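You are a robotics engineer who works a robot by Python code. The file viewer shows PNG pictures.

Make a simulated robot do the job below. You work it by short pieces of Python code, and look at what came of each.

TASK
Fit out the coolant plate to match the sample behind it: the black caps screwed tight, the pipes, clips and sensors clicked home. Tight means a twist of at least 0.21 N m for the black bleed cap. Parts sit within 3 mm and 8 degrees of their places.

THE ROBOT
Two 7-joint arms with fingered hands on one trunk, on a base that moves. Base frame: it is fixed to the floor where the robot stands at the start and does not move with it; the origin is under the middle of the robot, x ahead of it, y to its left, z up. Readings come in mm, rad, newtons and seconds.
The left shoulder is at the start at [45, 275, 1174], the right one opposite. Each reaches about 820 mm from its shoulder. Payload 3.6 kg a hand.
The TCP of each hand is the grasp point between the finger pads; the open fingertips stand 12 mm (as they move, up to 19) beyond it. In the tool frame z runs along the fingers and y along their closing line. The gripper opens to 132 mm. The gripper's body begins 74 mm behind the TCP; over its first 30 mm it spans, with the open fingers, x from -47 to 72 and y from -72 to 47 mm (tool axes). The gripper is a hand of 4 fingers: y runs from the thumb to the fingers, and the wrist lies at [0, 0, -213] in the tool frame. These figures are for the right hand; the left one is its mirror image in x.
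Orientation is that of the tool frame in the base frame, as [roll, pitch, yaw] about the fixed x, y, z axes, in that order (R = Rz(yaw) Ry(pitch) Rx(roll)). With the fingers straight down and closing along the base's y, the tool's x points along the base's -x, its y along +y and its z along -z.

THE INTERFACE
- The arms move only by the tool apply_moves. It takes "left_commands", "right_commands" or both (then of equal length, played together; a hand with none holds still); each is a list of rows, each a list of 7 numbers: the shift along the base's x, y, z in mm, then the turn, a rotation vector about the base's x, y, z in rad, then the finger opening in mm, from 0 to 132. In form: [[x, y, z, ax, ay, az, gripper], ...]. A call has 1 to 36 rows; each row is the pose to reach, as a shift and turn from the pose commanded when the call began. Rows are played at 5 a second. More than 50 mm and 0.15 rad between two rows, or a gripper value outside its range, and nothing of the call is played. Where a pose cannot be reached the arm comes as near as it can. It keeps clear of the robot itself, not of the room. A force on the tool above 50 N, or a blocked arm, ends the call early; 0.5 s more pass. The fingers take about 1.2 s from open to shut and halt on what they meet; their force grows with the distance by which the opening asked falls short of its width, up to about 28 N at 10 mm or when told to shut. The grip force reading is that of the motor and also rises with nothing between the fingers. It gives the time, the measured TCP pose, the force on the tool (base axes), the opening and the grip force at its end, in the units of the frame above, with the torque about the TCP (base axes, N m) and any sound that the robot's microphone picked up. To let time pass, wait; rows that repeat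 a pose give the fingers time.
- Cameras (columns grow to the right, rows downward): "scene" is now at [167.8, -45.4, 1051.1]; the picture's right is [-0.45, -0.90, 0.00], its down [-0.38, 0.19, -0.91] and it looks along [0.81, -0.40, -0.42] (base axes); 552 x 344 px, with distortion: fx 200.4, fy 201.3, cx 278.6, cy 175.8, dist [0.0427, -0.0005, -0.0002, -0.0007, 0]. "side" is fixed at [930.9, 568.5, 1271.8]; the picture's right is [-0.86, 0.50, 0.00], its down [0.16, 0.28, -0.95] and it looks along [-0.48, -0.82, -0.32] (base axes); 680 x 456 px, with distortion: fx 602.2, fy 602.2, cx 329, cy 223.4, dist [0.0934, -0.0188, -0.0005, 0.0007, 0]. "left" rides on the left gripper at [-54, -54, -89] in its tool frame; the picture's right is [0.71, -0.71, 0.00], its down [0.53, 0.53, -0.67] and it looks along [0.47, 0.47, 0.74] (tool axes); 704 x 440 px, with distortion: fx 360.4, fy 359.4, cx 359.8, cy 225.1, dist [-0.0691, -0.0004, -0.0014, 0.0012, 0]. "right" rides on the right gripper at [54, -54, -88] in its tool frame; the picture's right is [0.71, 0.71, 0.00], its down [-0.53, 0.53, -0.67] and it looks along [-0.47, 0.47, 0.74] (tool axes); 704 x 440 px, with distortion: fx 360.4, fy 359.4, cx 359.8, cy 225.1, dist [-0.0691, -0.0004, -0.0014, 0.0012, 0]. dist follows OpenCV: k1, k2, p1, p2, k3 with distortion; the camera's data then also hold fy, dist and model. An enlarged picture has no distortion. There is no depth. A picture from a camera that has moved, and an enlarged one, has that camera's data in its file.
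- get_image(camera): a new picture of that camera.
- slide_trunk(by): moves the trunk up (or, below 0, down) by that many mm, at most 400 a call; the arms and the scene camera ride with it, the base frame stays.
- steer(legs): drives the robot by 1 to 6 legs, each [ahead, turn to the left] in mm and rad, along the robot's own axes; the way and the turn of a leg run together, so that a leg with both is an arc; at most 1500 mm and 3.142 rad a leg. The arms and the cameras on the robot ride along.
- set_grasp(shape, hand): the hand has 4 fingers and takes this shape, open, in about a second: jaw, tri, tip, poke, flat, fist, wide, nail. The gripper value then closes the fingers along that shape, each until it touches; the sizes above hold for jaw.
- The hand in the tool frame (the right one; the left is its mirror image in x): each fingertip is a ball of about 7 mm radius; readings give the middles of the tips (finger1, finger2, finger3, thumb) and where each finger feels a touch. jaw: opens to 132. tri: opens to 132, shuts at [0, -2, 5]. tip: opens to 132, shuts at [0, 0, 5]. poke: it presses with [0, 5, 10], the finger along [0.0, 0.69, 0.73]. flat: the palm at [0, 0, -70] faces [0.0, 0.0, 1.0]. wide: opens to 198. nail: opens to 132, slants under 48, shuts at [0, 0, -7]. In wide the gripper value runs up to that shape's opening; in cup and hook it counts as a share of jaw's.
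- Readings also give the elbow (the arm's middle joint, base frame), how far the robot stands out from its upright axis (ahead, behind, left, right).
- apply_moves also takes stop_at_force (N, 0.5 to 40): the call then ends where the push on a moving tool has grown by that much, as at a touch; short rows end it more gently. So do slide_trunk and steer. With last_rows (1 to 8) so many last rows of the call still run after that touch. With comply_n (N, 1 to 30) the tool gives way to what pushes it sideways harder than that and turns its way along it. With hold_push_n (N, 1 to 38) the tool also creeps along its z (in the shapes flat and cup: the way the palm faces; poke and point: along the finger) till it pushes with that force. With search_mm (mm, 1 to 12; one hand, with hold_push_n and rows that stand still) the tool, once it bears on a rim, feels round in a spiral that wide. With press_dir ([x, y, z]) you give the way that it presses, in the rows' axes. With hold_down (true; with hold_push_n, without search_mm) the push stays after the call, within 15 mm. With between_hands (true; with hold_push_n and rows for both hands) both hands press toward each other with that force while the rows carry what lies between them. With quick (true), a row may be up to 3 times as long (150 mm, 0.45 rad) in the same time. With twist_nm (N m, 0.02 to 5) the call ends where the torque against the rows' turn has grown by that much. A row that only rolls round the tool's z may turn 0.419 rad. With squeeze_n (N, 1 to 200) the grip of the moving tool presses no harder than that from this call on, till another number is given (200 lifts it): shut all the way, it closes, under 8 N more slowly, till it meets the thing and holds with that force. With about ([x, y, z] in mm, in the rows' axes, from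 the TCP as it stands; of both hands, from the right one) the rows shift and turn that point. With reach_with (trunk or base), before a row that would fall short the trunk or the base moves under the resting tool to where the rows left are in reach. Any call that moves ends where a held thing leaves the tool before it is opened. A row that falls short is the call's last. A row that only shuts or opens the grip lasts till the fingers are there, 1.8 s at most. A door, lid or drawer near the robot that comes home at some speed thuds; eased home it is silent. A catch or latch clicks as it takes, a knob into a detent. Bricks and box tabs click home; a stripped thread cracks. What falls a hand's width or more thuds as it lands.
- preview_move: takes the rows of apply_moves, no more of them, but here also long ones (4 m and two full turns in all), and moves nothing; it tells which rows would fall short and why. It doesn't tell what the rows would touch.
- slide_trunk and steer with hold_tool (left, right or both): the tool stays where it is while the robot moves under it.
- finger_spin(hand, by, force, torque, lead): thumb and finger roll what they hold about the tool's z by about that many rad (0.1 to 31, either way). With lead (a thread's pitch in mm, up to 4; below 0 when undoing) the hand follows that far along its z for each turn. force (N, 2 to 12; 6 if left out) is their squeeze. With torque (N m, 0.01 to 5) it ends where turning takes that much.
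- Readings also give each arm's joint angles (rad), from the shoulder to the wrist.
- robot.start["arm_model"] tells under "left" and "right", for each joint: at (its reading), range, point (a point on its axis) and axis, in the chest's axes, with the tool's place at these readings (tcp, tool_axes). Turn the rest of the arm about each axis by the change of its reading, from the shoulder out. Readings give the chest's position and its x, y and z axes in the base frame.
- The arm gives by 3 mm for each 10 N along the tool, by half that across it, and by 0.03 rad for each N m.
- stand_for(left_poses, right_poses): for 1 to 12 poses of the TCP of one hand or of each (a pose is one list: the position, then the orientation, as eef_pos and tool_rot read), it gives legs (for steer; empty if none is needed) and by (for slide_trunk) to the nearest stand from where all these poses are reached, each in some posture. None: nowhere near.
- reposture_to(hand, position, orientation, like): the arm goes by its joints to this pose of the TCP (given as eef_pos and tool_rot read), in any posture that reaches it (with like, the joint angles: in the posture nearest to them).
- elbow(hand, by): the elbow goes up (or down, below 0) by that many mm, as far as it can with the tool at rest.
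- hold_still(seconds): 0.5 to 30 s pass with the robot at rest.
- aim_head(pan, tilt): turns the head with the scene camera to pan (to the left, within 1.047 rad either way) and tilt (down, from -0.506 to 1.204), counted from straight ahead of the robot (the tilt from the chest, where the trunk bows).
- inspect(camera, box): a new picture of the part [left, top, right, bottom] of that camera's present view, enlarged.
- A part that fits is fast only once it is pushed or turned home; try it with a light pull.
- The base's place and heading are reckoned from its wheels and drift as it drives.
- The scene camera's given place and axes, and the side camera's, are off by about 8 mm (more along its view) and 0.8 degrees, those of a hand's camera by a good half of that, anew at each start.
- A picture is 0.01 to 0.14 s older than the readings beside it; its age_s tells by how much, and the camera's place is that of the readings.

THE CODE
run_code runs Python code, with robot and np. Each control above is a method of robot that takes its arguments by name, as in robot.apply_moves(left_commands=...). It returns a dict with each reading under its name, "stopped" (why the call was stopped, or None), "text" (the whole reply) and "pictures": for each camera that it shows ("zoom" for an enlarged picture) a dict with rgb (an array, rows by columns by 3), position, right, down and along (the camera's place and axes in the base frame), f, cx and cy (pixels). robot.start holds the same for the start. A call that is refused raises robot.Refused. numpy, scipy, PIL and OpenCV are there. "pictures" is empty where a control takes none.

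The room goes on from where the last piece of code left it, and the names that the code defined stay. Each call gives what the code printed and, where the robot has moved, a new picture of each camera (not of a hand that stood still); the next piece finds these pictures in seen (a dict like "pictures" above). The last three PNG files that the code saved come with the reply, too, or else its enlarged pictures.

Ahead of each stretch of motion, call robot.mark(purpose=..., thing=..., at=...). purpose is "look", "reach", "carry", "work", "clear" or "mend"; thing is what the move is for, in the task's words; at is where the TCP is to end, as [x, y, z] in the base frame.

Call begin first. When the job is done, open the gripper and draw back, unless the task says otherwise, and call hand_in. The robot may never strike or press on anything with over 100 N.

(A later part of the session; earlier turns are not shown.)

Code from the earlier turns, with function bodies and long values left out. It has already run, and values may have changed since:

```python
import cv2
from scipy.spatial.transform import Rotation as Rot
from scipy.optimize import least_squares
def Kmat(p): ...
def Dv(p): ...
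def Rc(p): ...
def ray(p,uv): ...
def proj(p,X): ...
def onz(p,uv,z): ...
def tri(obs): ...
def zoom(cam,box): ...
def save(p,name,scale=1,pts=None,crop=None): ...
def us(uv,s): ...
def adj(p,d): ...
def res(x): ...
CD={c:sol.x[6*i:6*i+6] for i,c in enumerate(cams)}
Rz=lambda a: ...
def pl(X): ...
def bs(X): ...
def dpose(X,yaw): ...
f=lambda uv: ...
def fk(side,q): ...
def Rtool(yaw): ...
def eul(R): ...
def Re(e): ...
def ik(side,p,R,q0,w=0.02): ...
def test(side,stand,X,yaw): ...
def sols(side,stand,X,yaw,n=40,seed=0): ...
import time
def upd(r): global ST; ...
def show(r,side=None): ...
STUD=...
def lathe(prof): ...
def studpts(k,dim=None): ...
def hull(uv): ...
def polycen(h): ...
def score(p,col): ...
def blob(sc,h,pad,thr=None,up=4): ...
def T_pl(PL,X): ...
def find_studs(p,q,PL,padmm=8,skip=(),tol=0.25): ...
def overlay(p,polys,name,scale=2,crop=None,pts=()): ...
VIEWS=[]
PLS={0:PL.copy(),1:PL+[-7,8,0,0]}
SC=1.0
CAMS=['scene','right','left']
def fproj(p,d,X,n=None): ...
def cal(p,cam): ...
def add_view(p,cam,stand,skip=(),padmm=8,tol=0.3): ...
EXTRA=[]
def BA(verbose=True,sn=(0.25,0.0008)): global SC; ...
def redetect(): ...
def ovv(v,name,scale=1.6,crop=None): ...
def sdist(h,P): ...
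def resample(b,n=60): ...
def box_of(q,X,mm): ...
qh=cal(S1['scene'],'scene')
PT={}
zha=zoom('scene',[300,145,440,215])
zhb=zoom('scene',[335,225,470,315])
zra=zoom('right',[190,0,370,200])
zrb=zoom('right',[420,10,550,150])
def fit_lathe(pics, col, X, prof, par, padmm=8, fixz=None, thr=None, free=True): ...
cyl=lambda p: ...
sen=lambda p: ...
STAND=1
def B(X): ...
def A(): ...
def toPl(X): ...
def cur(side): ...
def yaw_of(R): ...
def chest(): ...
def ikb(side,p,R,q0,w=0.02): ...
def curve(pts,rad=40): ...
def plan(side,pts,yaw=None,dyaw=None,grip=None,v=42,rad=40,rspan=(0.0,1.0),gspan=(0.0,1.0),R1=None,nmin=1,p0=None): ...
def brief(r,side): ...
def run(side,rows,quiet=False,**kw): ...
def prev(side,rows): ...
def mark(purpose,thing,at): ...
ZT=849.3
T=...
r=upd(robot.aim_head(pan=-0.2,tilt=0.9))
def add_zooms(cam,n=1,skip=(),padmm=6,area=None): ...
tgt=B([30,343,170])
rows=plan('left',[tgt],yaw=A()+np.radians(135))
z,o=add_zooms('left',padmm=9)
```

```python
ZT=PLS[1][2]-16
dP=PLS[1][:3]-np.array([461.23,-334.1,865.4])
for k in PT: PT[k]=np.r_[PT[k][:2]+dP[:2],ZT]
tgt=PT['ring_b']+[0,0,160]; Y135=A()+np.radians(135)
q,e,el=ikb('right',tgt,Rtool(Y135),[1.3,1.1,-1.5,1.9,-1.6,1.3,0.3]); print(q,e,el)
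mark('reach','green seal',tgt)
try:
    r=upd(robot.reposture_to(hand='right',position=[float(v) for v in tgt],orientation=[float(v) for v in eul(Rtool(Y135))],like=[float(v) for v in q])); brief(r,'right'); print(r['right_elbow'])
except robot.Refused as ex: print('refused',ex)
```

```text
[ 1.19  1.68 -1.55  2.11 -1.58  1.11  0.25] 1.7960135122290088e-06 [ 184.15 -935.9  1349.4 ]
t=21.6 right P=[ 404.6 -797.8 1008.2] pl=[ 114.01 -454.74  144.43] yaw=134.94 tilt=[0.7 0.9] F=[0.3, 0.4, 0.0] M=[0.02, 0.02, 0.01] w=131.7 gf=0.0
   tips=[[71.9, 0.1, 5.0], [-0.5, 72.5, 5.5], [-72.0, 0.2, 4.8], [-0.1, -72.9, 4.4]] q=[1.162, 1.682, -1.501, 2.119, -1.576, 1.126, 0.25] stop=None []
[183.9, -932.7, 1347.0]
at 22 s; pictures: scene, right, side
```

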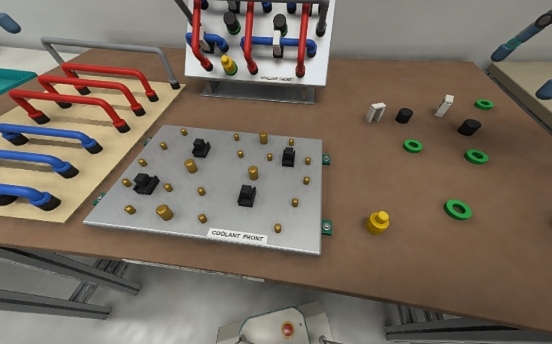

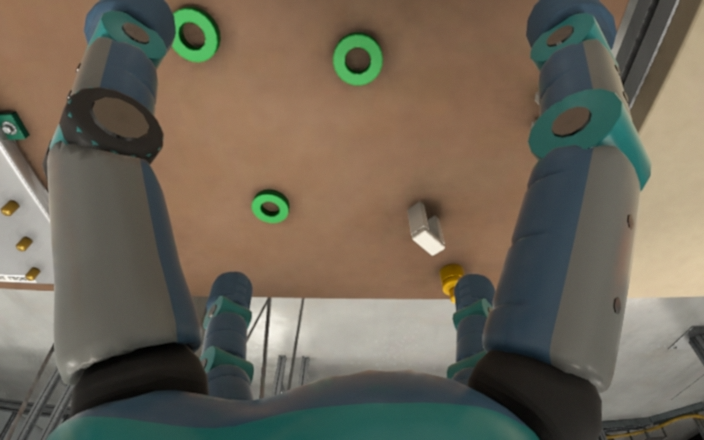

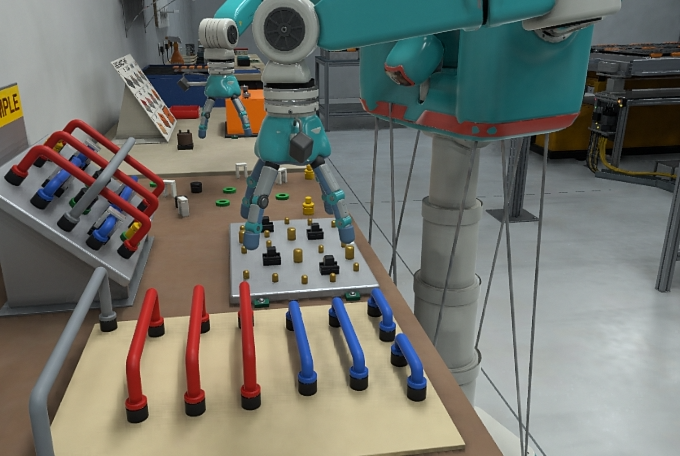

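```python
LM={}; LOBS=[]
RINGP=[16.1,7.6]
def see_lathe(p,cam,X,prof,col,thr=None,padmm=7):
    q=cal(p,cam); h=hull(proj(q,lathe(prof)+X)); dep=(np.array(X)-q['position'])@q['along']
    b=blob(score(q,col),h,padmm*q['f']/dep+2,thr=thr)
    if b is None: return None
    (c0,a0),(c1,a1)=polycen(h),polycen(b); return c1-c0,a1/a0,b
def add_lm(name,p,cam,prof=None,col='green',thr=0.1,tol=0.15):
    prof=prof or cyl(RINGP); X=PT[name]; o=see_lathe(p,cam,X,prof,col,thr)
    if o is None or abs(o[1]-1)>tol: print('miss',name,None if o is None else o[1]); return
    m=np.array([0,0,prof[-1][1]/2]); LM[name]=X.copy()
    LOBS.append(dict(name=name,cam=cam,p=p,m=m,uv=proj(cal(p,cam),X+m)[0]+o[0],key=(cam,tuple(np.round(p['position'],1)))))
PRI=[]  # extra priors: functions of (P,L)
def BA(verbose=True,sn=(0.25,0.0008)):
    global SC
    stands=sorted(PLS); keys=sorted(set(v['key'] for v in VIEWS+LOBS)); ln=sorted(LM)
    x0=np.r_[np.concatenate([CD[c] for c in CAMS]),np.concatenate([PLS[s] for s in stands]),SC,np.ravel([LM[n] for n in ln]),np.zeros(6*len(keys))]
    n0=18+4*len(stands); n1=n0+1+3*len(ln)
    dat=[(v,np.array([o['m'] for o in v['obs'].values()]),np.array([o['uv'] for o in v['obs'].values()])) for v in VIEWS]
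    def f(x,det=False):
        r=[];D={c:x[6*i:6*i+6] for i,c in enumerate(CAMS)}; P={s:x[18+4*i:22+4*i] for i,s in enumerate(stands)}; sc=x[n0]; N=x[n1:].reshape(-1,6); L=dict(zip(ln,x[n0+1:n1].reshape(-1,3)))
        for v,M,U in dat:
            W=T_pl(P[v['stand']],M*[sc,sc,1]); e=fproj(v['p'],D[v['cam']],W,N[keys.index(v['key'])])-U
            dep=(W-v['p']['position'])@v['p']['along']; sig=np.hypot(0.25,0.12*v['p']['f']/dep)
            r.append((e/sig[:,None]).ravel())
            if det: print(v['cam'],v['stand'],len(M),'rms mm %.2f'%np.sqrt(np.mean((e*dep[:,None]/v['p']['f'])**2)),'noise',N[keys.index(v['key'])][:3],np.round(N[keys.index(v['key'])][3:]*1000,1))
        for v in LOBS:
            W=(L[v['name']]+v['m'])[None]; e=(fproj(v['p'],D[v['cam']],W,N[keys.index(v['key'])])-v['uv'])[0]; dep=(W[0]-v['p']['position'])@v['p']['along']
            r.append(e/np.hypot(0.3,0.15*v['p']['f']/dep))
            if det: print('  ',v['name'],v['cam'],e*dep/v['p']['f'])
        for n in ln[1:]: r.append([(L[n][2]-L[ln[0]][2])/0.2])
        for c,p,X,uv,sg in EXTRA: r.append(((fproj(p,D[c],np.atleast_2d(X))-uv)/sg).ravel())
        for c in CAMS:
            s=1 if c=='scene' else .55; r.append(np.r_[D[c][:3]/(5*s),D[c][3:]/(0.009*s)])
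        for s in stands[1:]: r.append([(P[s][2]-P[stands[0]][2])/0.7])
        for g in PRI: r.append(np.atleast_1d(g(P,L)))
        r.append([(sc-1)/0.008]); r.append((N/np.r_[[sn[0]]*3,[sn[1]]*3]).ravel())
        return np.concatenate(r)
    xs=np.r_[np.tile([1,1,1,.003,.003,.003],3),np.tile([1,1,1,.003],len(stands)),.003,np.ones(3*len(ln)),np.tile([1,1,1,.003,.003,.003],len(keys))]
    s=least_squares(f,x0,x_scale=xs,loss='soft_l1',f_scale=2.0,ftol=1e-5); x=s.x
    cov=np.linalg.pinv(s.jac.T@s.jac); sd=np.sqrt(np.diag(cov))
    for i,c in enumerate(CAMS): CD[c]=x[6*i:6*i+6]
    for i,k in enumerate(stands): PLS[k]=x[18+4*i:22+4*i]
    SC=x[n0]
    for i,n in enumerate(ln): LM[n]=x[n0+1+3*i:n0+4+3*i]
    if verbose:
        if verbose>1: f(x,True)
        for i,c in enumerate(CAMS): print(c,CD[c][:3],np.degrees(CD[c][3:]),'sd',sd[6*i:6*i+3],np.degrees(sd[6*i+3:6*i+6]))
        for i,k in enumerate(stands): print('plate',k,PLS[k][:3],round(np.degrees(PLS[k][3]),3),'sd',sd[18+4*i:21+4*i],round(np.degrees(sd[21+4*i]),3))
        print('scale',round(SC,4),round(sd[n0],4),LM)
for n,p,c in [('ring_a',zha,'scene'),('ring_b',zha,'scene'),('ring_d',zha,'scene'),('ring_c',zhb,'scene'),('ring_a',zra,'right'),('ring_b',zra,'right'),('ring_c',zrb,'right')]: add_lm(n,p,c)
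zz=zoom('scene',[360,85,510,240])
for n in ('ring_a','ring_b','ring_c','ring_d'): add_lm(n,zz,'scene')
for n in ('ring_b','ring_c'): add_lm(n,zoom('right',box_of(cal(seen['right'],'right'),PT[n],35)),'right')
t0=time.time(); BA(2); print(time.time()-t0)
zcd=zoom('right',[385,185,500,310]); save(zcd,'a.png',1.5)
```

```text
left 1 12 rms mm 0.11 noise [ 0.04 -0.1   0.19] [ 0.5 -0.1 -0.3]
left 1 7 rms mm 0.20 noise [ 0.04 -0.1   0.19] [ 0.5 -0.1 -0.3]
right 1 7 rms mm 0.04 noise [0.   0.08 0.1 ] [ 0.5  0.1 -0.4]
scene 1 8 rms mm 0.07 noise [0.05 0.08 0.02] [-0.1 -0.3  0.7]
scene 1 9 rms mm 0.10 noise [0.05 0.08 0.02] [-0.1 -0.3  0.7]
scene 1 1 rms mm 0.04 noise [0.05 0.08 0.02] [-0.1 -0.3  0.7]
right 0 20 rms mm 0.08 noise [-0.04 -0.06 -0.03] [-0.8  0.1  0.5]
scene 0 16 rms mm 0.17 noise [-0.07 -0.04 -0.03] [ 0.4 -0.2  0.1]
scene 1 20 rms mm 0.09 noise [ 0.08 -0.03 -0.08] [-0.5  0.1 -0.6]
left 1 16 rms mm 0.25 noise [-0.04  0.11 -0.18] [-0.5  0.3  0.3]
   ring_a scene [-0.06 -0.14]
   ring_b scene [ 0.05 -0.08]
   ring_d scene [-0.02 -0.11]
   ring_c scene [-0.02  0.15]
   ring_a right [ 0.1  -0.12]
   ring_b right [0.16 0.05]
   ring_c right [-0.14 -0.06]
   ring_a scene [ 0.01 -0.04]
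   ring_b scene [ 0.03 -0.  ]
   ring_c scene [-0.1  -0.06]
   ring_d scene [0.02 0.17]
   ring_b right [ 0.03 -0.06]
   ring_c right [-0.    0.06]
scene [ 2.26  3.28 -3.69] [-0.22 -0.07 -0.61] sd [0.37 0.67 0.53] [0.05 0.05 0.04]
right [3.48 4.62 0.37] [-0.4   0.25  0.42] sd [0.54 0.77 0.71] [0.07 0.07 0.07]
left [0.48 1.42 0.99] [0.08 0.47 0.11] sd [0.5  0.65 0.67] [0.06 0.07 0.05]
plate 0 [ 468.6 -339.2  865.5] -21.174 sd [0.43 0.41 0.84] 0.064
plate 1 [ 460.86 -331.77  865.79] -21.074 sd [0.26 0.27 0.78] 0.048
scale 1.0005 0.0008 {'ring_a': array([ 455.72, -705.45,  849.82]), 'ring_b': array([ 402.8 , -797.34,  849.76]), 'ring_d': array([ 541.13, -946.42,  849.8 ]), 'ring_c': array([ 314.36, -681.44,  849.97])}
7.70894718170166
at 22 s; pictures: a.png
```

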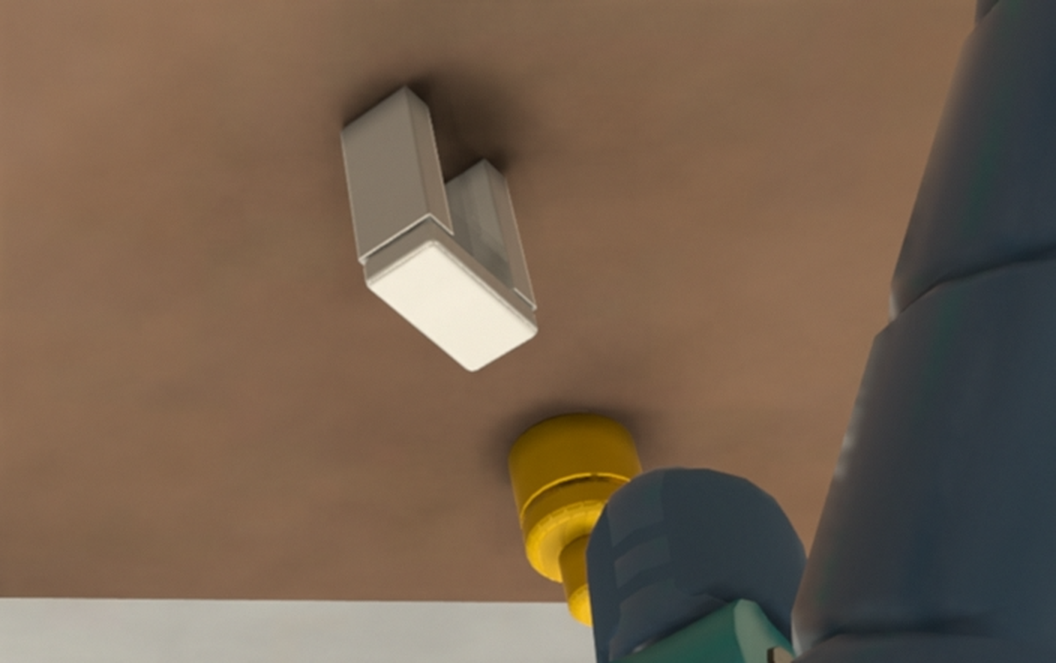

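```python
ZT=PLS[1][2]-16
for k in LM: PT[k]=LM[k].copy()
for k in ('cap_a','cap_b','sen_a','clip_a','clip_b','clip_c','clip_d','sen_b'): PT[k]=np.r_[PT[k][:2]+[-0.8,0.7],ZT]
Y135=A()+np.radians(135)
tgt=PT['ring_b']+[0,0,34]; mark('reach','green seal',PT['ring_b']+[0,0,13])
rows=plan('right',[tgt],yaw=Y135,grip=44,gspan=(0,0.7),v=30)
if prev('right',rows): r=run('right',rows)
z=zoom('right',[230,60,490,300]); save(z,'a.png',1.5)
```

```text
6 rows: every row is in reach
t=23.2 right P=[ 401.5 -797.2  882.9] pl=[ 111.97 -455.65   17.11] yaw=135.01 tilt=[0.7 0.9] F=[-0.1, -0.1, 1.1] M=[-0.01, -0.02, 0.0] w=58.0 gf=0.1
   tips=[[32.0, -0.3, 5.9], [-0.8, 32.0, 6.1], [-32.4, -0.3, 6.0], [-0.2, -40.9, 5.1]] q=[0.939, 1.464, -1.578, 1.944, -1.815, 0.904, 0.332] stop=None ["right joints allow a turn about the tool's z of: [2.618, -3.316]"]
at 23 s; pictures: scene, right, side, a.png
```

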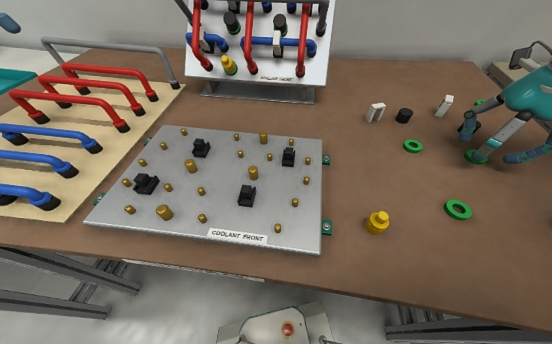

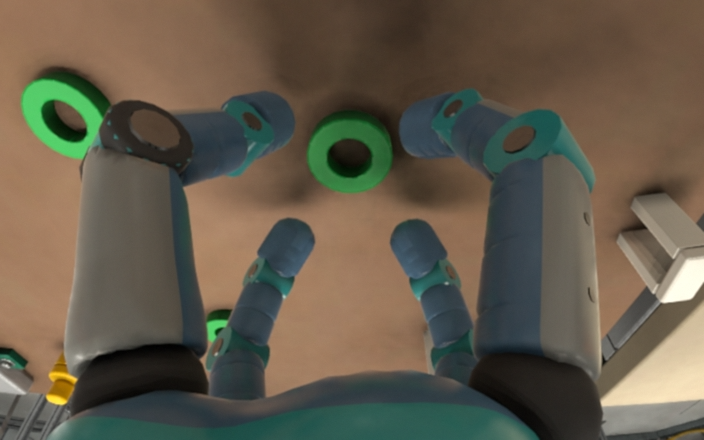

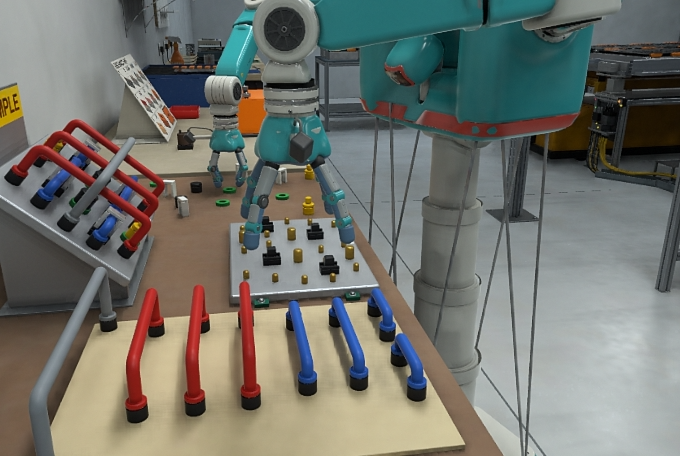

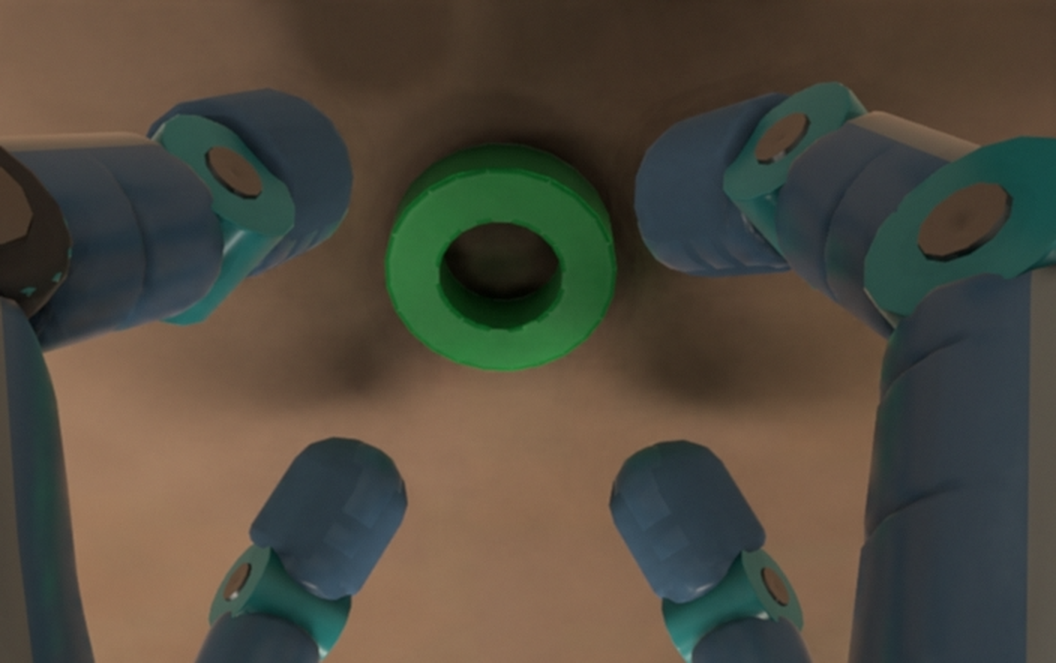

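```python
def look(cam):
    r=robot.get_image(camera=cam); upd(r); return r['pictures'][cam]
r=robot.get_image(camera='right'); print(r['text']); upd(r)
p=r['pictures']['right']
z=zoom('right',box_of(cal(p,'right'),PT['ring_b']+[0,0,4],28))
o=fit_lathe([cal(z,'right')],'green',PT['ring_b'],cyl,np.array(RINGP),thr=0.1,fixz=ZT); print(o[:3],PT['ring_b'])
add_lm('ring_b',z,'right')
q=cal(z,'right')
overlay(z,[(proj(q,lathe([(rr,zz_)])+o[0][:3]),(255,0,0)) for rr,zz_ in [(16,7),(8.2,7),(8.2,0),(16,0)]],'a.png',1.5)
```

```text
taken
(array([ 403.86, -797.28,  849.79,   16.03,    7.69]), 1, np.float64(0.05923228232459321)) [ 402.8  -797.34  849.76]
at 23 s; pictures: a.png
```

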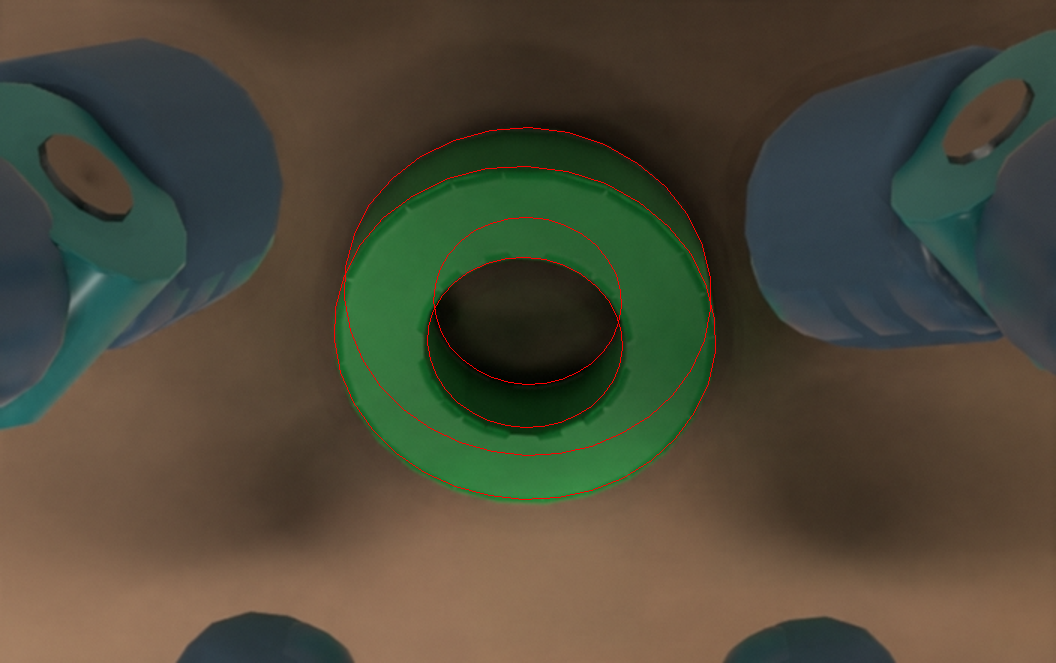

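```python
X=np.r_[(o[0][:2]+PT['ring_b'][:2])/2,ZT]
rows=plan('right',[X+[0,0,22],X+[0,0,10.5]],v=3.5,rad=5)
r=run('right',rows,stop_at_force=2.5); print(r['text'])
z=zoom('right',[230,80,490,320]); save(z,'a.png',1.5)
```

```text
t=25.7 right P=[ 404.  -798.1  862.7] pl=[ 114.62 -455.59   -3.09] yaw=135.01 tilt=[0.7 0.9] F=[0.1, 0.6, 2.2] M=[-0.04, -0.04, -0.01] w=42.5 gf=0.0
   tips=[[28.9, 0.1, 4.9], [-0.3, 29.2, 5.4], [-28.7, 0.6, 4.6], [-0.3, -27.5, 4.7]] q=[0.909, 1.419, -1.585, 1.894, -1.84, 0.878, 0.335] stop=stopped in row 9 (right hand): the force on the tool changed by as much as was asked; the commanded pose now lies on the row's line, as far along as the tool got ["right joints allow a turn about the tool's z of: [2.618, -3.316]", "stopped in row 9 (right hand): the force on the tool changed by as much as was asked; the commanded pose now lies on the row's line, as far along as the tool got", 'right_touch: [[28.4, -0.3, 13.3], [0.5, 27.7, 12.9], [-27.5, 0.5, 12.7], -]']
t: 25.7
left_eef_pos: [613.4, -22.8, 1036.9]
left_tool_rot: [3.136, 0.001, -1.151]
left_contact_force: [0.9, -0.6, 0.4]
left_moment: [0.02, 0.01, -0.01]
left_width: 131.9
left_finger_force: 0.1
left_shape: jaw
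left_fingertips: [[-72.8, 0.4, 5.2], [0.1, 72.7, 5.5], [72.3, -0.3, 5.0], [-0.3, -73.8, 4.4]]
left_joint angles: [1.34, 1.037, -1.368, 1.353, -1.496, 1.41, 1.014]
left_elbow: [362.3, 109.4, 1297.8]
right_eef_pos: [404.0, -798.1, 862.7]
right_tool_rot: [3.141, 0.001, -1.153]
right_contact_force: [0.1, 0.6, 2.2]
right_moment: [-0.04, -0.04, -0.01]
right_width: 42.5
right_finger_force: 0.0
right_shape: jaw
right_fingertips: [[28.9, 0.1, 4.9], [-0.3, 29.2, 5.4], [-28.7, 0.6, 4.6], [-0.3, -27.5, 4.7]]
right_touch: [[28.4, -0.3, 13.3], [0.5, 27.7, 12.9], [-27.5, 0.5, 12.7], -]
right_joint angles: [0.909, 1.419, -1.585, 1.894, -1.84, 0.878, 0.335]
right_elbow: [224.4, -926.2, 1268.2]
right joints allow a turn about the tool's z of: [2.618, -3.316]
trunk travel left (down, up): [-553.0, 123.0]
robot x, y, heading: [66.5, -359.1, -0.015]
stands out: [615.0, 259.0, 544.0, 639.0]
chest position: [71.3, -358.0, 1277.0]
chest axes: [[0.9999, -0.0145, -0.0046], [0.0145, 0.9999, -0.0001], [0.0046, 0.0001, 1.0]]
head pan, tilt: [-0.201, 0.901]
stopped in row 9 (right hand): the force on the tool changed by as much as was asked; the commanded pose now lies on the row's line, as far along as the tool got
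at 26 s; pictures: scene, right, side, a.png
```

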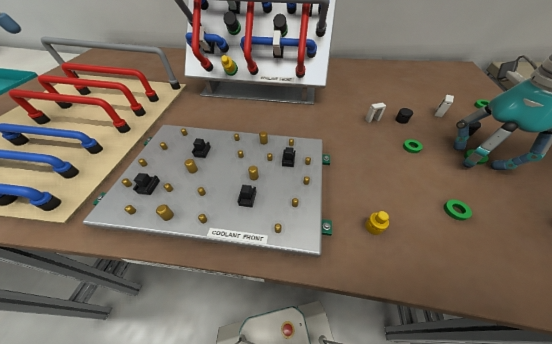

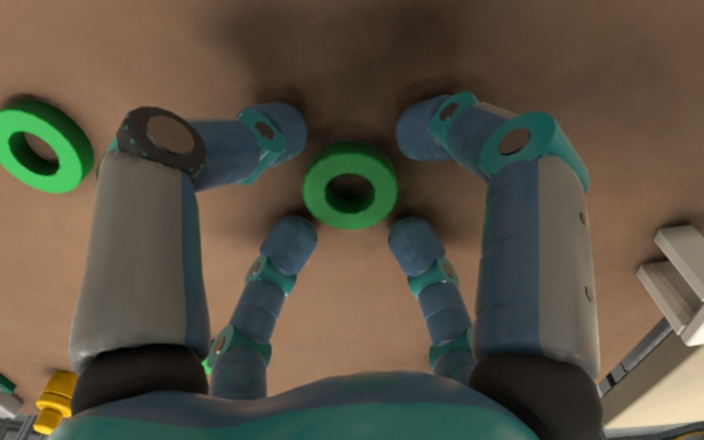

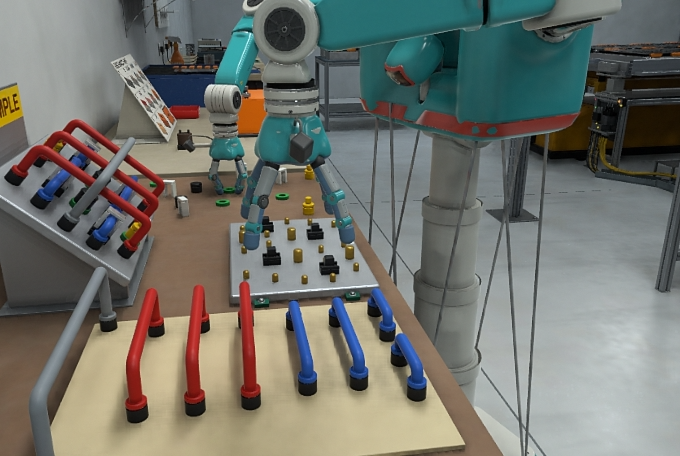

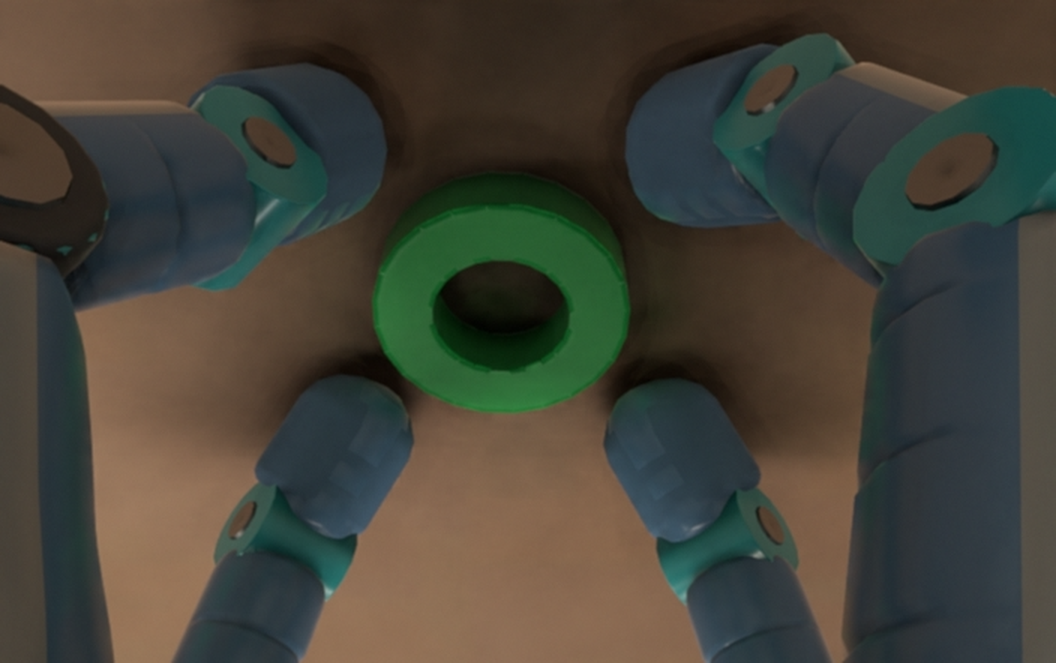

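```python
def grip(side,g,dz=0.,n=1,**kw): return run(side,[[0,0,dz,0,0,0,float(g)]]*n,**kw)
r=grip('right',0,dz=0.6,n=2,squeeze_n=8)
z=zoom('right',[270,110,450,280]); save(z,'a.png',1.5)
```

```text
t=27.1 right P=[ 405.3 -797.8  863.4] pl=[ 115.73 -454.84   -2.39] yaw=135.01 tilt=[0.7 0.9] F=[-0.6, 0.1, 0.2] M=[0.03, 0.01, -0.04] w=23.5 gf=6.1
   tips=[[19.4, 0.1, 4.8], [0.1, 21.2, 5.6], [-20.3, -0.3, 4.6], [-0.9, -17.2, 5.7]] q=[0.909, 1.419, -1.583, 1.892, -1.836, 0.88, 0.333] stop=None ["right joints allow a turn about the tool's z of: [2.618, -3.316]", 'right_touch: [[14.0, 0.9, 4.6], [-1.2, 17.2, 4.7], [-16.0, -0.4, 5.2], [0.8, -12.8, 6.7]]']
at 27 s; pictures: scene, right, side, a.png
```

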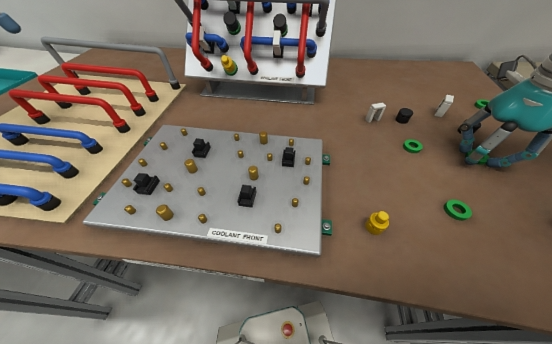

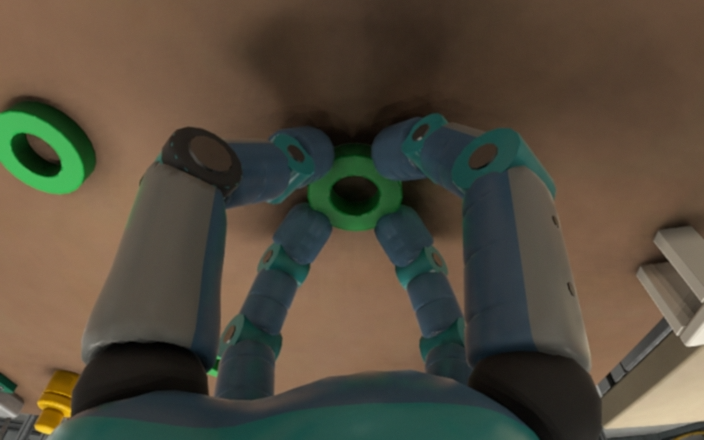

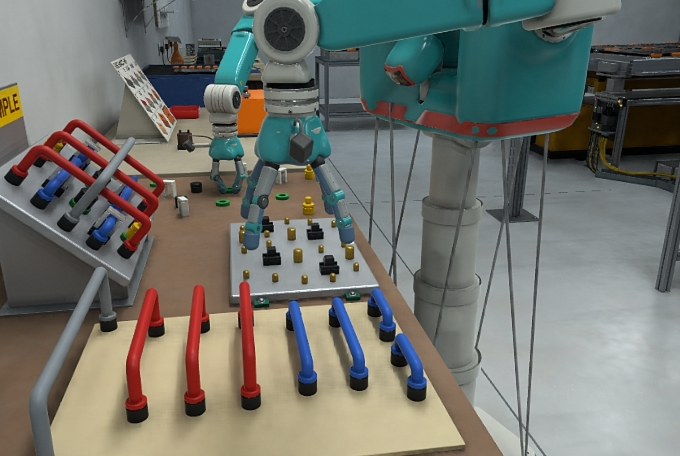

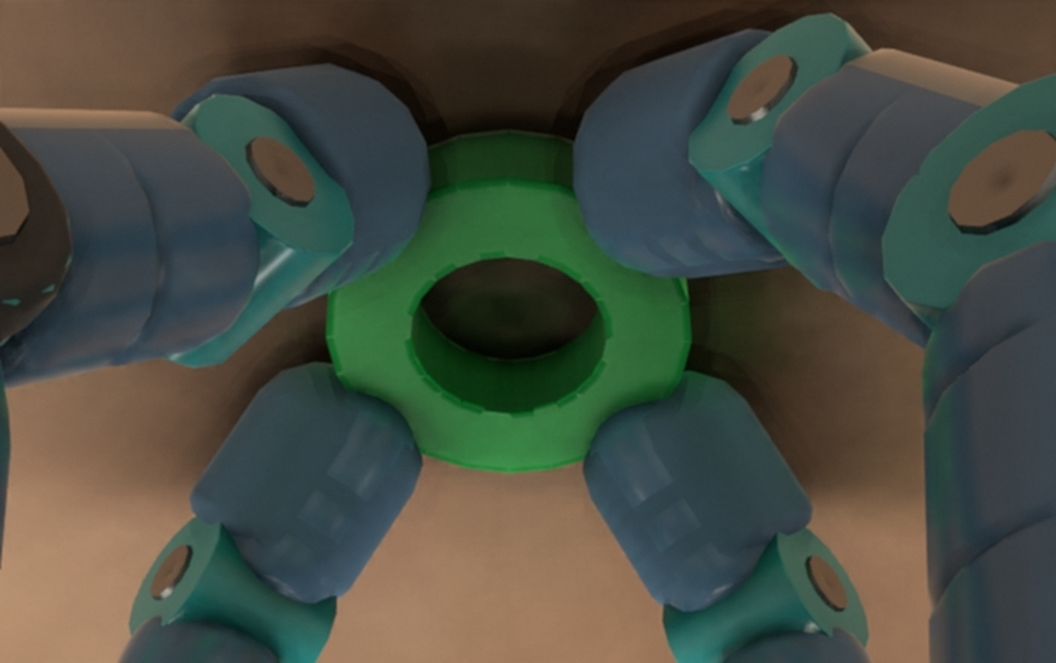

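```python
P,R=cur('right'); tgt=B([90,-55,45]); 
mark('carry','green seal',B([90,-55,14]))
r=run('right',[[0,0,6,0,0,0,0],[0,0,16,0,0,0,0]]+[[a[0],a[1],a[2]+16]+a[3:] for a in plan('right',[np.r_[P[:2],PLS[1][2]+66],B([90,-55,66]),tgt],yaw=Y135,p0=P+[0,0,16],rad=[35,20])]+[])
pR=look('right'); z=zoom('right',[270,110,450,280]); save(z,'a.png',1.5)
```

```text
t=30.8 right P=[ 522.5 -415.3  910.3] pl=[ 87.55 -55.78  44.51] yaw=134.95 tilt=[-3.4 -2.2] F=[-0.2, 2.1, 0.3] M=[0.02, 0.02, -0.03] w=23.1 gf=8.5
   tips=[[19.4, 0.1, 4.8], [0.1, 21.2, 5.6], [-20.3, -0.3, 4.6], [0.1, -17.6, 4.2]] q=[1.283, 0.394, -1.47, 1.382, -1.782, 1.302, 0.827] stop=None ["right joints allow a turn about the tool's z of: [2.269, -3.84]", 'right_touch: [[14.3, -0.4, 5.1], [0.3, 17.1, 4.9], [-14.7, 0.1, 4.9], [0.3, -12.8, 4.8]]']
at 31 s; pictures: scene, right, side, a.png
```

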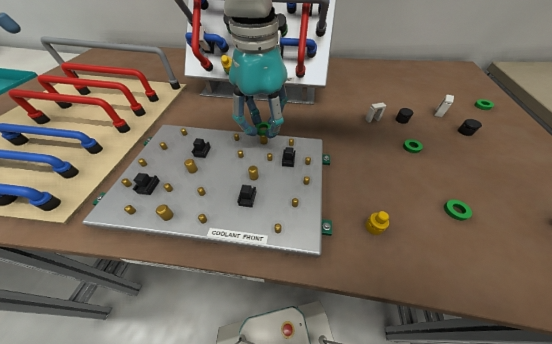

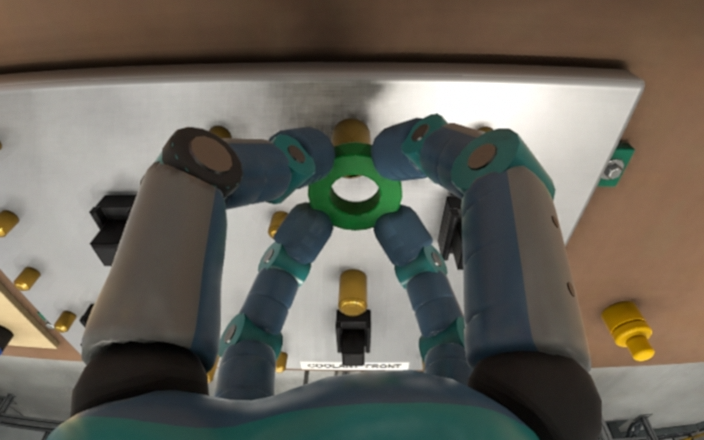

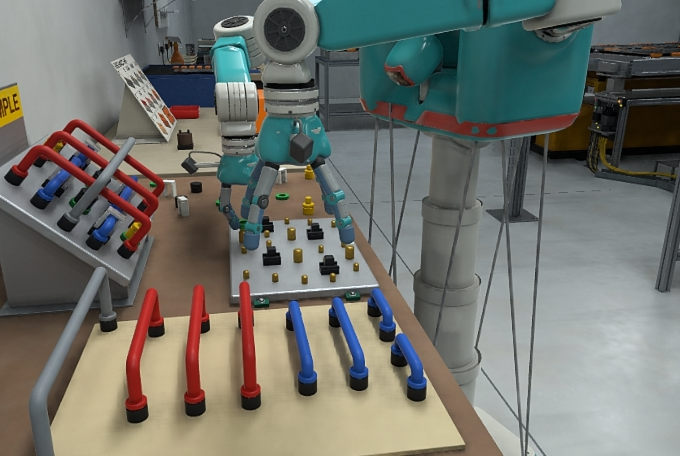

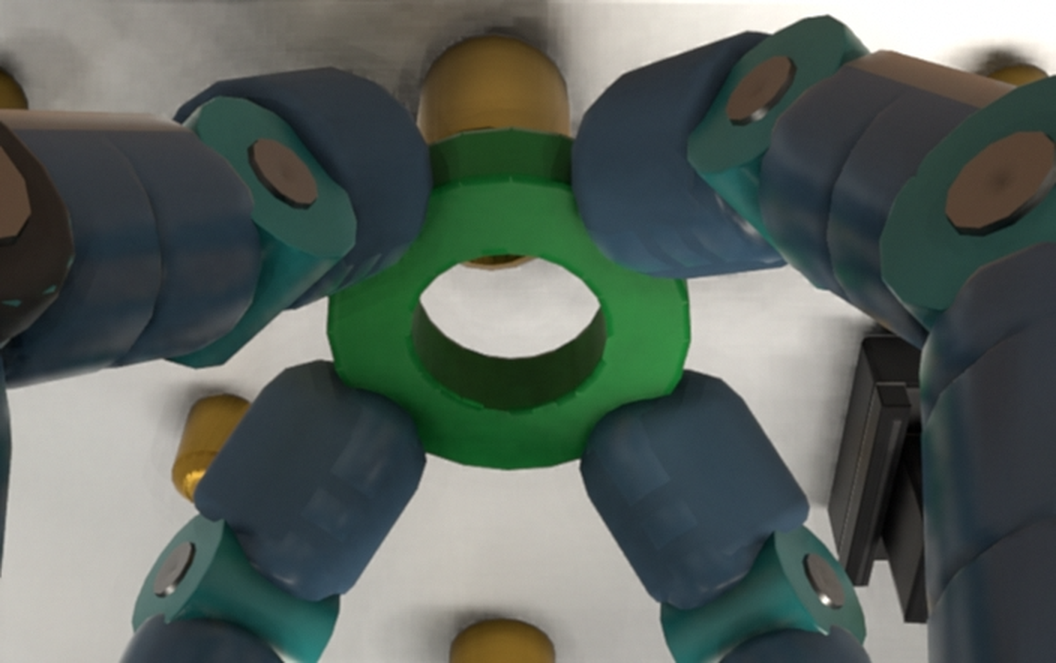

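```python
def contours(q,col,thr,up=2):
    s=cv2.resize(score(q,col),None,fx=up,fy=up,interpolation=cv2.INTER_CUBIC)
    cs,_=cv2.findContours((s>thr).astype(np.uint8),cv2.RETR_LIST,cv2.CHAIN_APPROX_NONE)
    cs=[c[:,0,:] for c in cs if len(c)>12*up]
    if not cs: return np.zeros((0,2))
    P=(np.vstack(cs)+.5)/up-.5; H_,W_=q['rgb'].shape[:2]
    return P[(P[:,0]>1)&(P[:,0]<W_-2)&(P[:,1]>1)&(P[:,1]<H_-2)]
def qproj(q,X): return fproj(q,np.zeros(6),np.atleast_2d(X))
def sd_model(q,parts,P,holes=None):
    d=np.min([sdist(hull(qproj(q,W)),P) for W in parts],axis=0)
    if holes: d=np.maximum(d,-np.max([sdist(hull(qproj(q,W)),P) for W in holes],axis=0))
    return d
def edgefit(views,model,x0,sig,gate=(2.5,1.0,0.5),nmax=500,ret=False):
    # views: list of (calibrated picture, contour points); model(x)->(parts,holes); sig: prior sd of x
    x0=np.array(x0,float); x=x0.copy(); sig=np.array(sig,float)
    for g in gate:
        parts,holes=model(x); c=np.vstack(parts).mean(0); dat=[]
        for q,P in views:
            if len(P)==0: continue
            s=((c-q['position'])@q['along'])/q['f']; uv=qproj(q,np.vstack(parts)); m=(g+1)/s
            P=P[(P>uv.min(0)-m).all(1)&(P<uv.max(0)+m).all(1)]
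            if len(P)==0: continue
            P=P[np.abs(sd_model(q,parts,P,holes))*s<g]
            if len(P)>nmax: P=P[np.linspace(0,len(P)-1,nmax).astype(int)]
            if len(P): dat.append((q,P,s))
        def f(x):
            parts,holes=model(x); return np.concatenate([sd_model(q,parts,P,holes)*s for q,P,s in dat])
        for it in range(6):
            r=f(x); h=np.minimum(sig*0.05,np.where(sig<0.3,0.002,0.05)); J=np.array([(f(x+np.eye(len(x))[i]*h[i])-r)/h[i] for i in range(len(x))]).T
            w=1/(1+(r/(g/4))**2)**2/(0.15**2)/10
            Hs=J.T@(J*w[:,None])+np.diag(1/sig**2); x=x-np.linalg.solve(Hs,J.T@(w*r)+(x-x0)/sig**2)
    r=f(x); info=dict(n=[len(d[1]) for d in dat],mad=round(float(np.median(np.abs(r))),3),sd=np.sqrt(np.diag(np.linalg.inv(Hs))))
    return x,info
def draw(q,model,x,name,scale=1.5,extra=()):
    parts,holes=model(x); overlay(q,[(hull(qproj(q,W)),(255,0,255)) for W in list(parts)+list(holes or [])+list(extra)],name,scale)
def Rxy(a,b,c=0): return Rot.from_rotvec([a,b,c]).as_matrix()
def ring_model(x):
    R=Rxy(x[3],x[4]); t=lambda W:(W-[0,0,3.75])@R.T+[0,0,3.75]+x[:3]
    return [t(lathe([(16,0),(16,7.6)]))],[t(lathe([(8.2,0)])),t(lathe([(8.2,7.6)]))]
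def plate_shift(pics,ks=None,dof=(2,2,0.3,0.001),gate=(2.0,0.8,0.4)):
    ks=ks or list(STUD); PLc=PLS[STAND]
    def m(x): return [T_pl(PLc+x,studpts(k)+[*STUD[k],0]) for k in ks],None
    return edgefit([(q,contours(q,'brass',0.42)) for q in pics],m,np.zeros(4),dof,gate=gate)+(m,)
P,R=cur('right'); qz=cal(z,'right')
x,info=edgefit([(qz,contours(qz,'green',0.2))],ring_model,np.r_[P+R@[-0.5,2,13.7],0,0],[2,2,0.7,0.03,0.03]); print(x,toPl(x[:3]),R.T@(x[:3]-P),info)
zb=cal(zoom('right',[300,100,410,330]),'right')
xs,info,m=plate_shift([qz,zb],['sB','c2','bBRl']); print(xs,info)
draw(qz,ring_model,x,'a.png',extra=m(xs)[0])
zh=cal(zoom('scene',[225,105,305,160]),'scene'); draw(zh,ring_model,x,'b.png',2,extra=m(np.zeros(4))[0])
zl_=cal(zoom('left',[360,320,450,380]),'left'); draw(zl_,ring_model,x,'c.png',1.5,extra=m(np.zeros(4))[0])
```

```text
[ 521.84 -415.72  896.06    0.01    0.03] [ 87.09 -56.41  30.27] [ 0.06  0.78 14.24] {'n': [500], 'mad': 0.175, 'sd': array([0.19, 0.09, 0.31, 0.02, 0.01])}
[0.43 0.53 0.57 0.  ] {'n': [445, 500], 'mad': 0.102, 'sd': array([0.09, 0.05, 0.13, 0.  ])}
at 31 s; pictures: a.png, b.png, c.png
```

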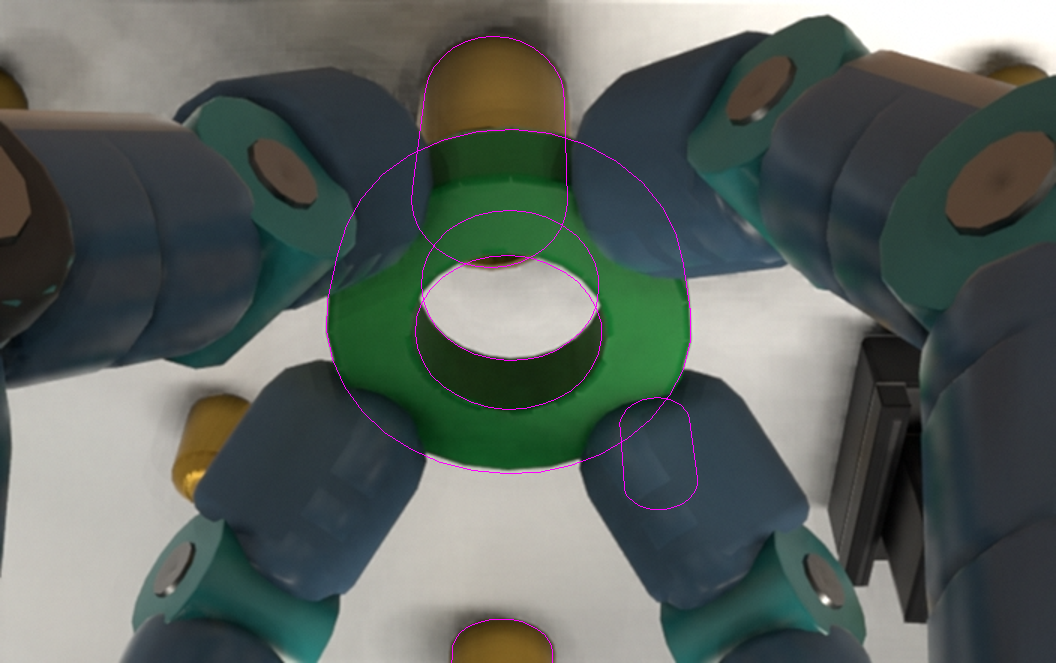

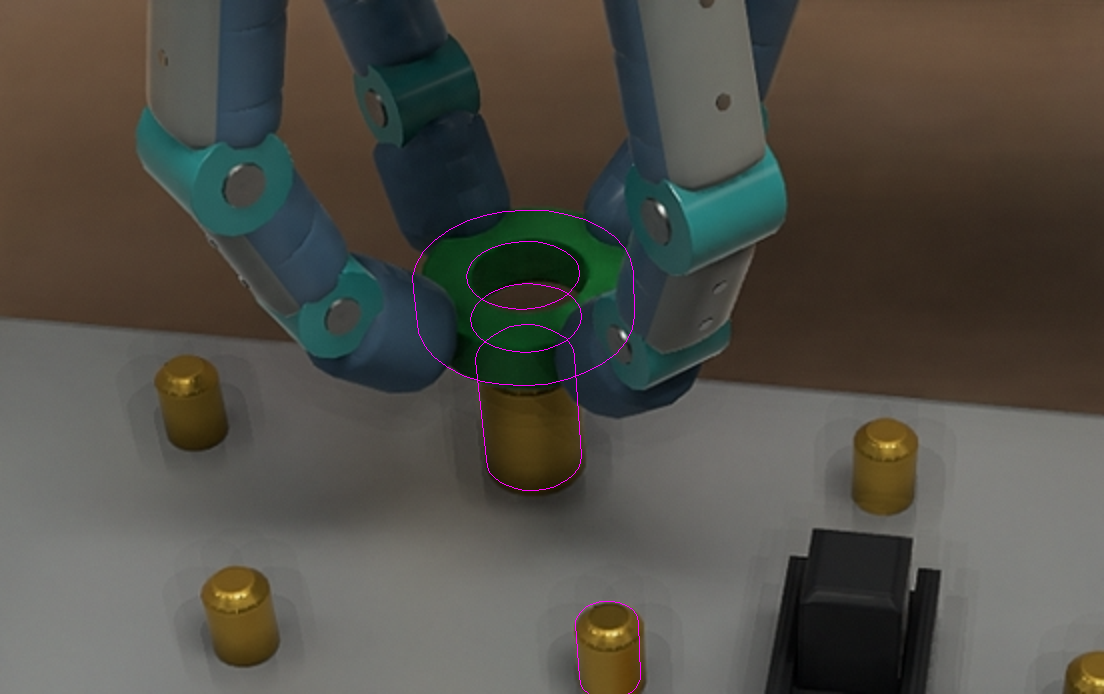

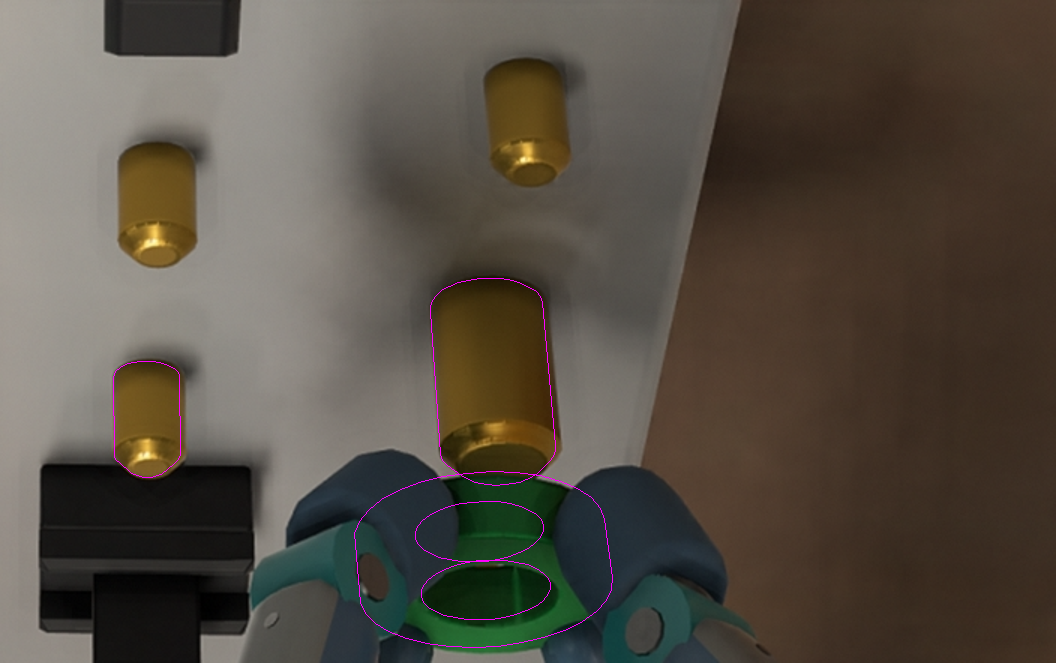

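```python
d=B([90,-55,0])+xs[:3]-x[:3]; print(d)
rows=plan('right',[P+[d[0],d[1],-4],P+[d[0],d[1],d[2]-2]],v=5,rad=2)
r=run('right',rows,stop_at_force=4)
zh=zoom('scene',[225,105,305,160]); save(zh,'b.png',1.5)
```

```text
[  3.65   0.8  -29.7 ]
t=32.5 right P=[ 526.5 -413.8  899.6] pl=[ 90.75 -52.94  33.81] yaw=134.96 tilt=[-3.  -3.1] F=[0.3, 0.0, 0.6] M=[-0.03, -0.02, 0.0] w=23.6 gf=7.9
   tips=[[17.5, -0.5, 5.5], [0.1, 21.2, 5.6], [-20.3, -0.3, 4.6], [0.1, -17.6, 4.2]] q=[1.272, 0.368, -1.475, 1.332, -1.787, 1.286, 0.805] stop=stopped in row 6 (right hand): the force on the tool changed by as much as was asked; the commanded pose now lies on the row's line, as far along as the tool got ["right joints allow a turn about the tool's z of: [2.269, -3.84]", "stopped in row 6 (right hand): the force on the tool changed by as much as was asked; the commanded pose now lies on the row's line, as far along as the tool got", 'right_touch: [[14.3, -0.6, 5.0], [0.0, 17.4, 4.8], [-15.2, 0.2, 5.0], [-0.5, -12.9, 5.2]]']
at 33 s; pictures: scene, right, side, b.png
```

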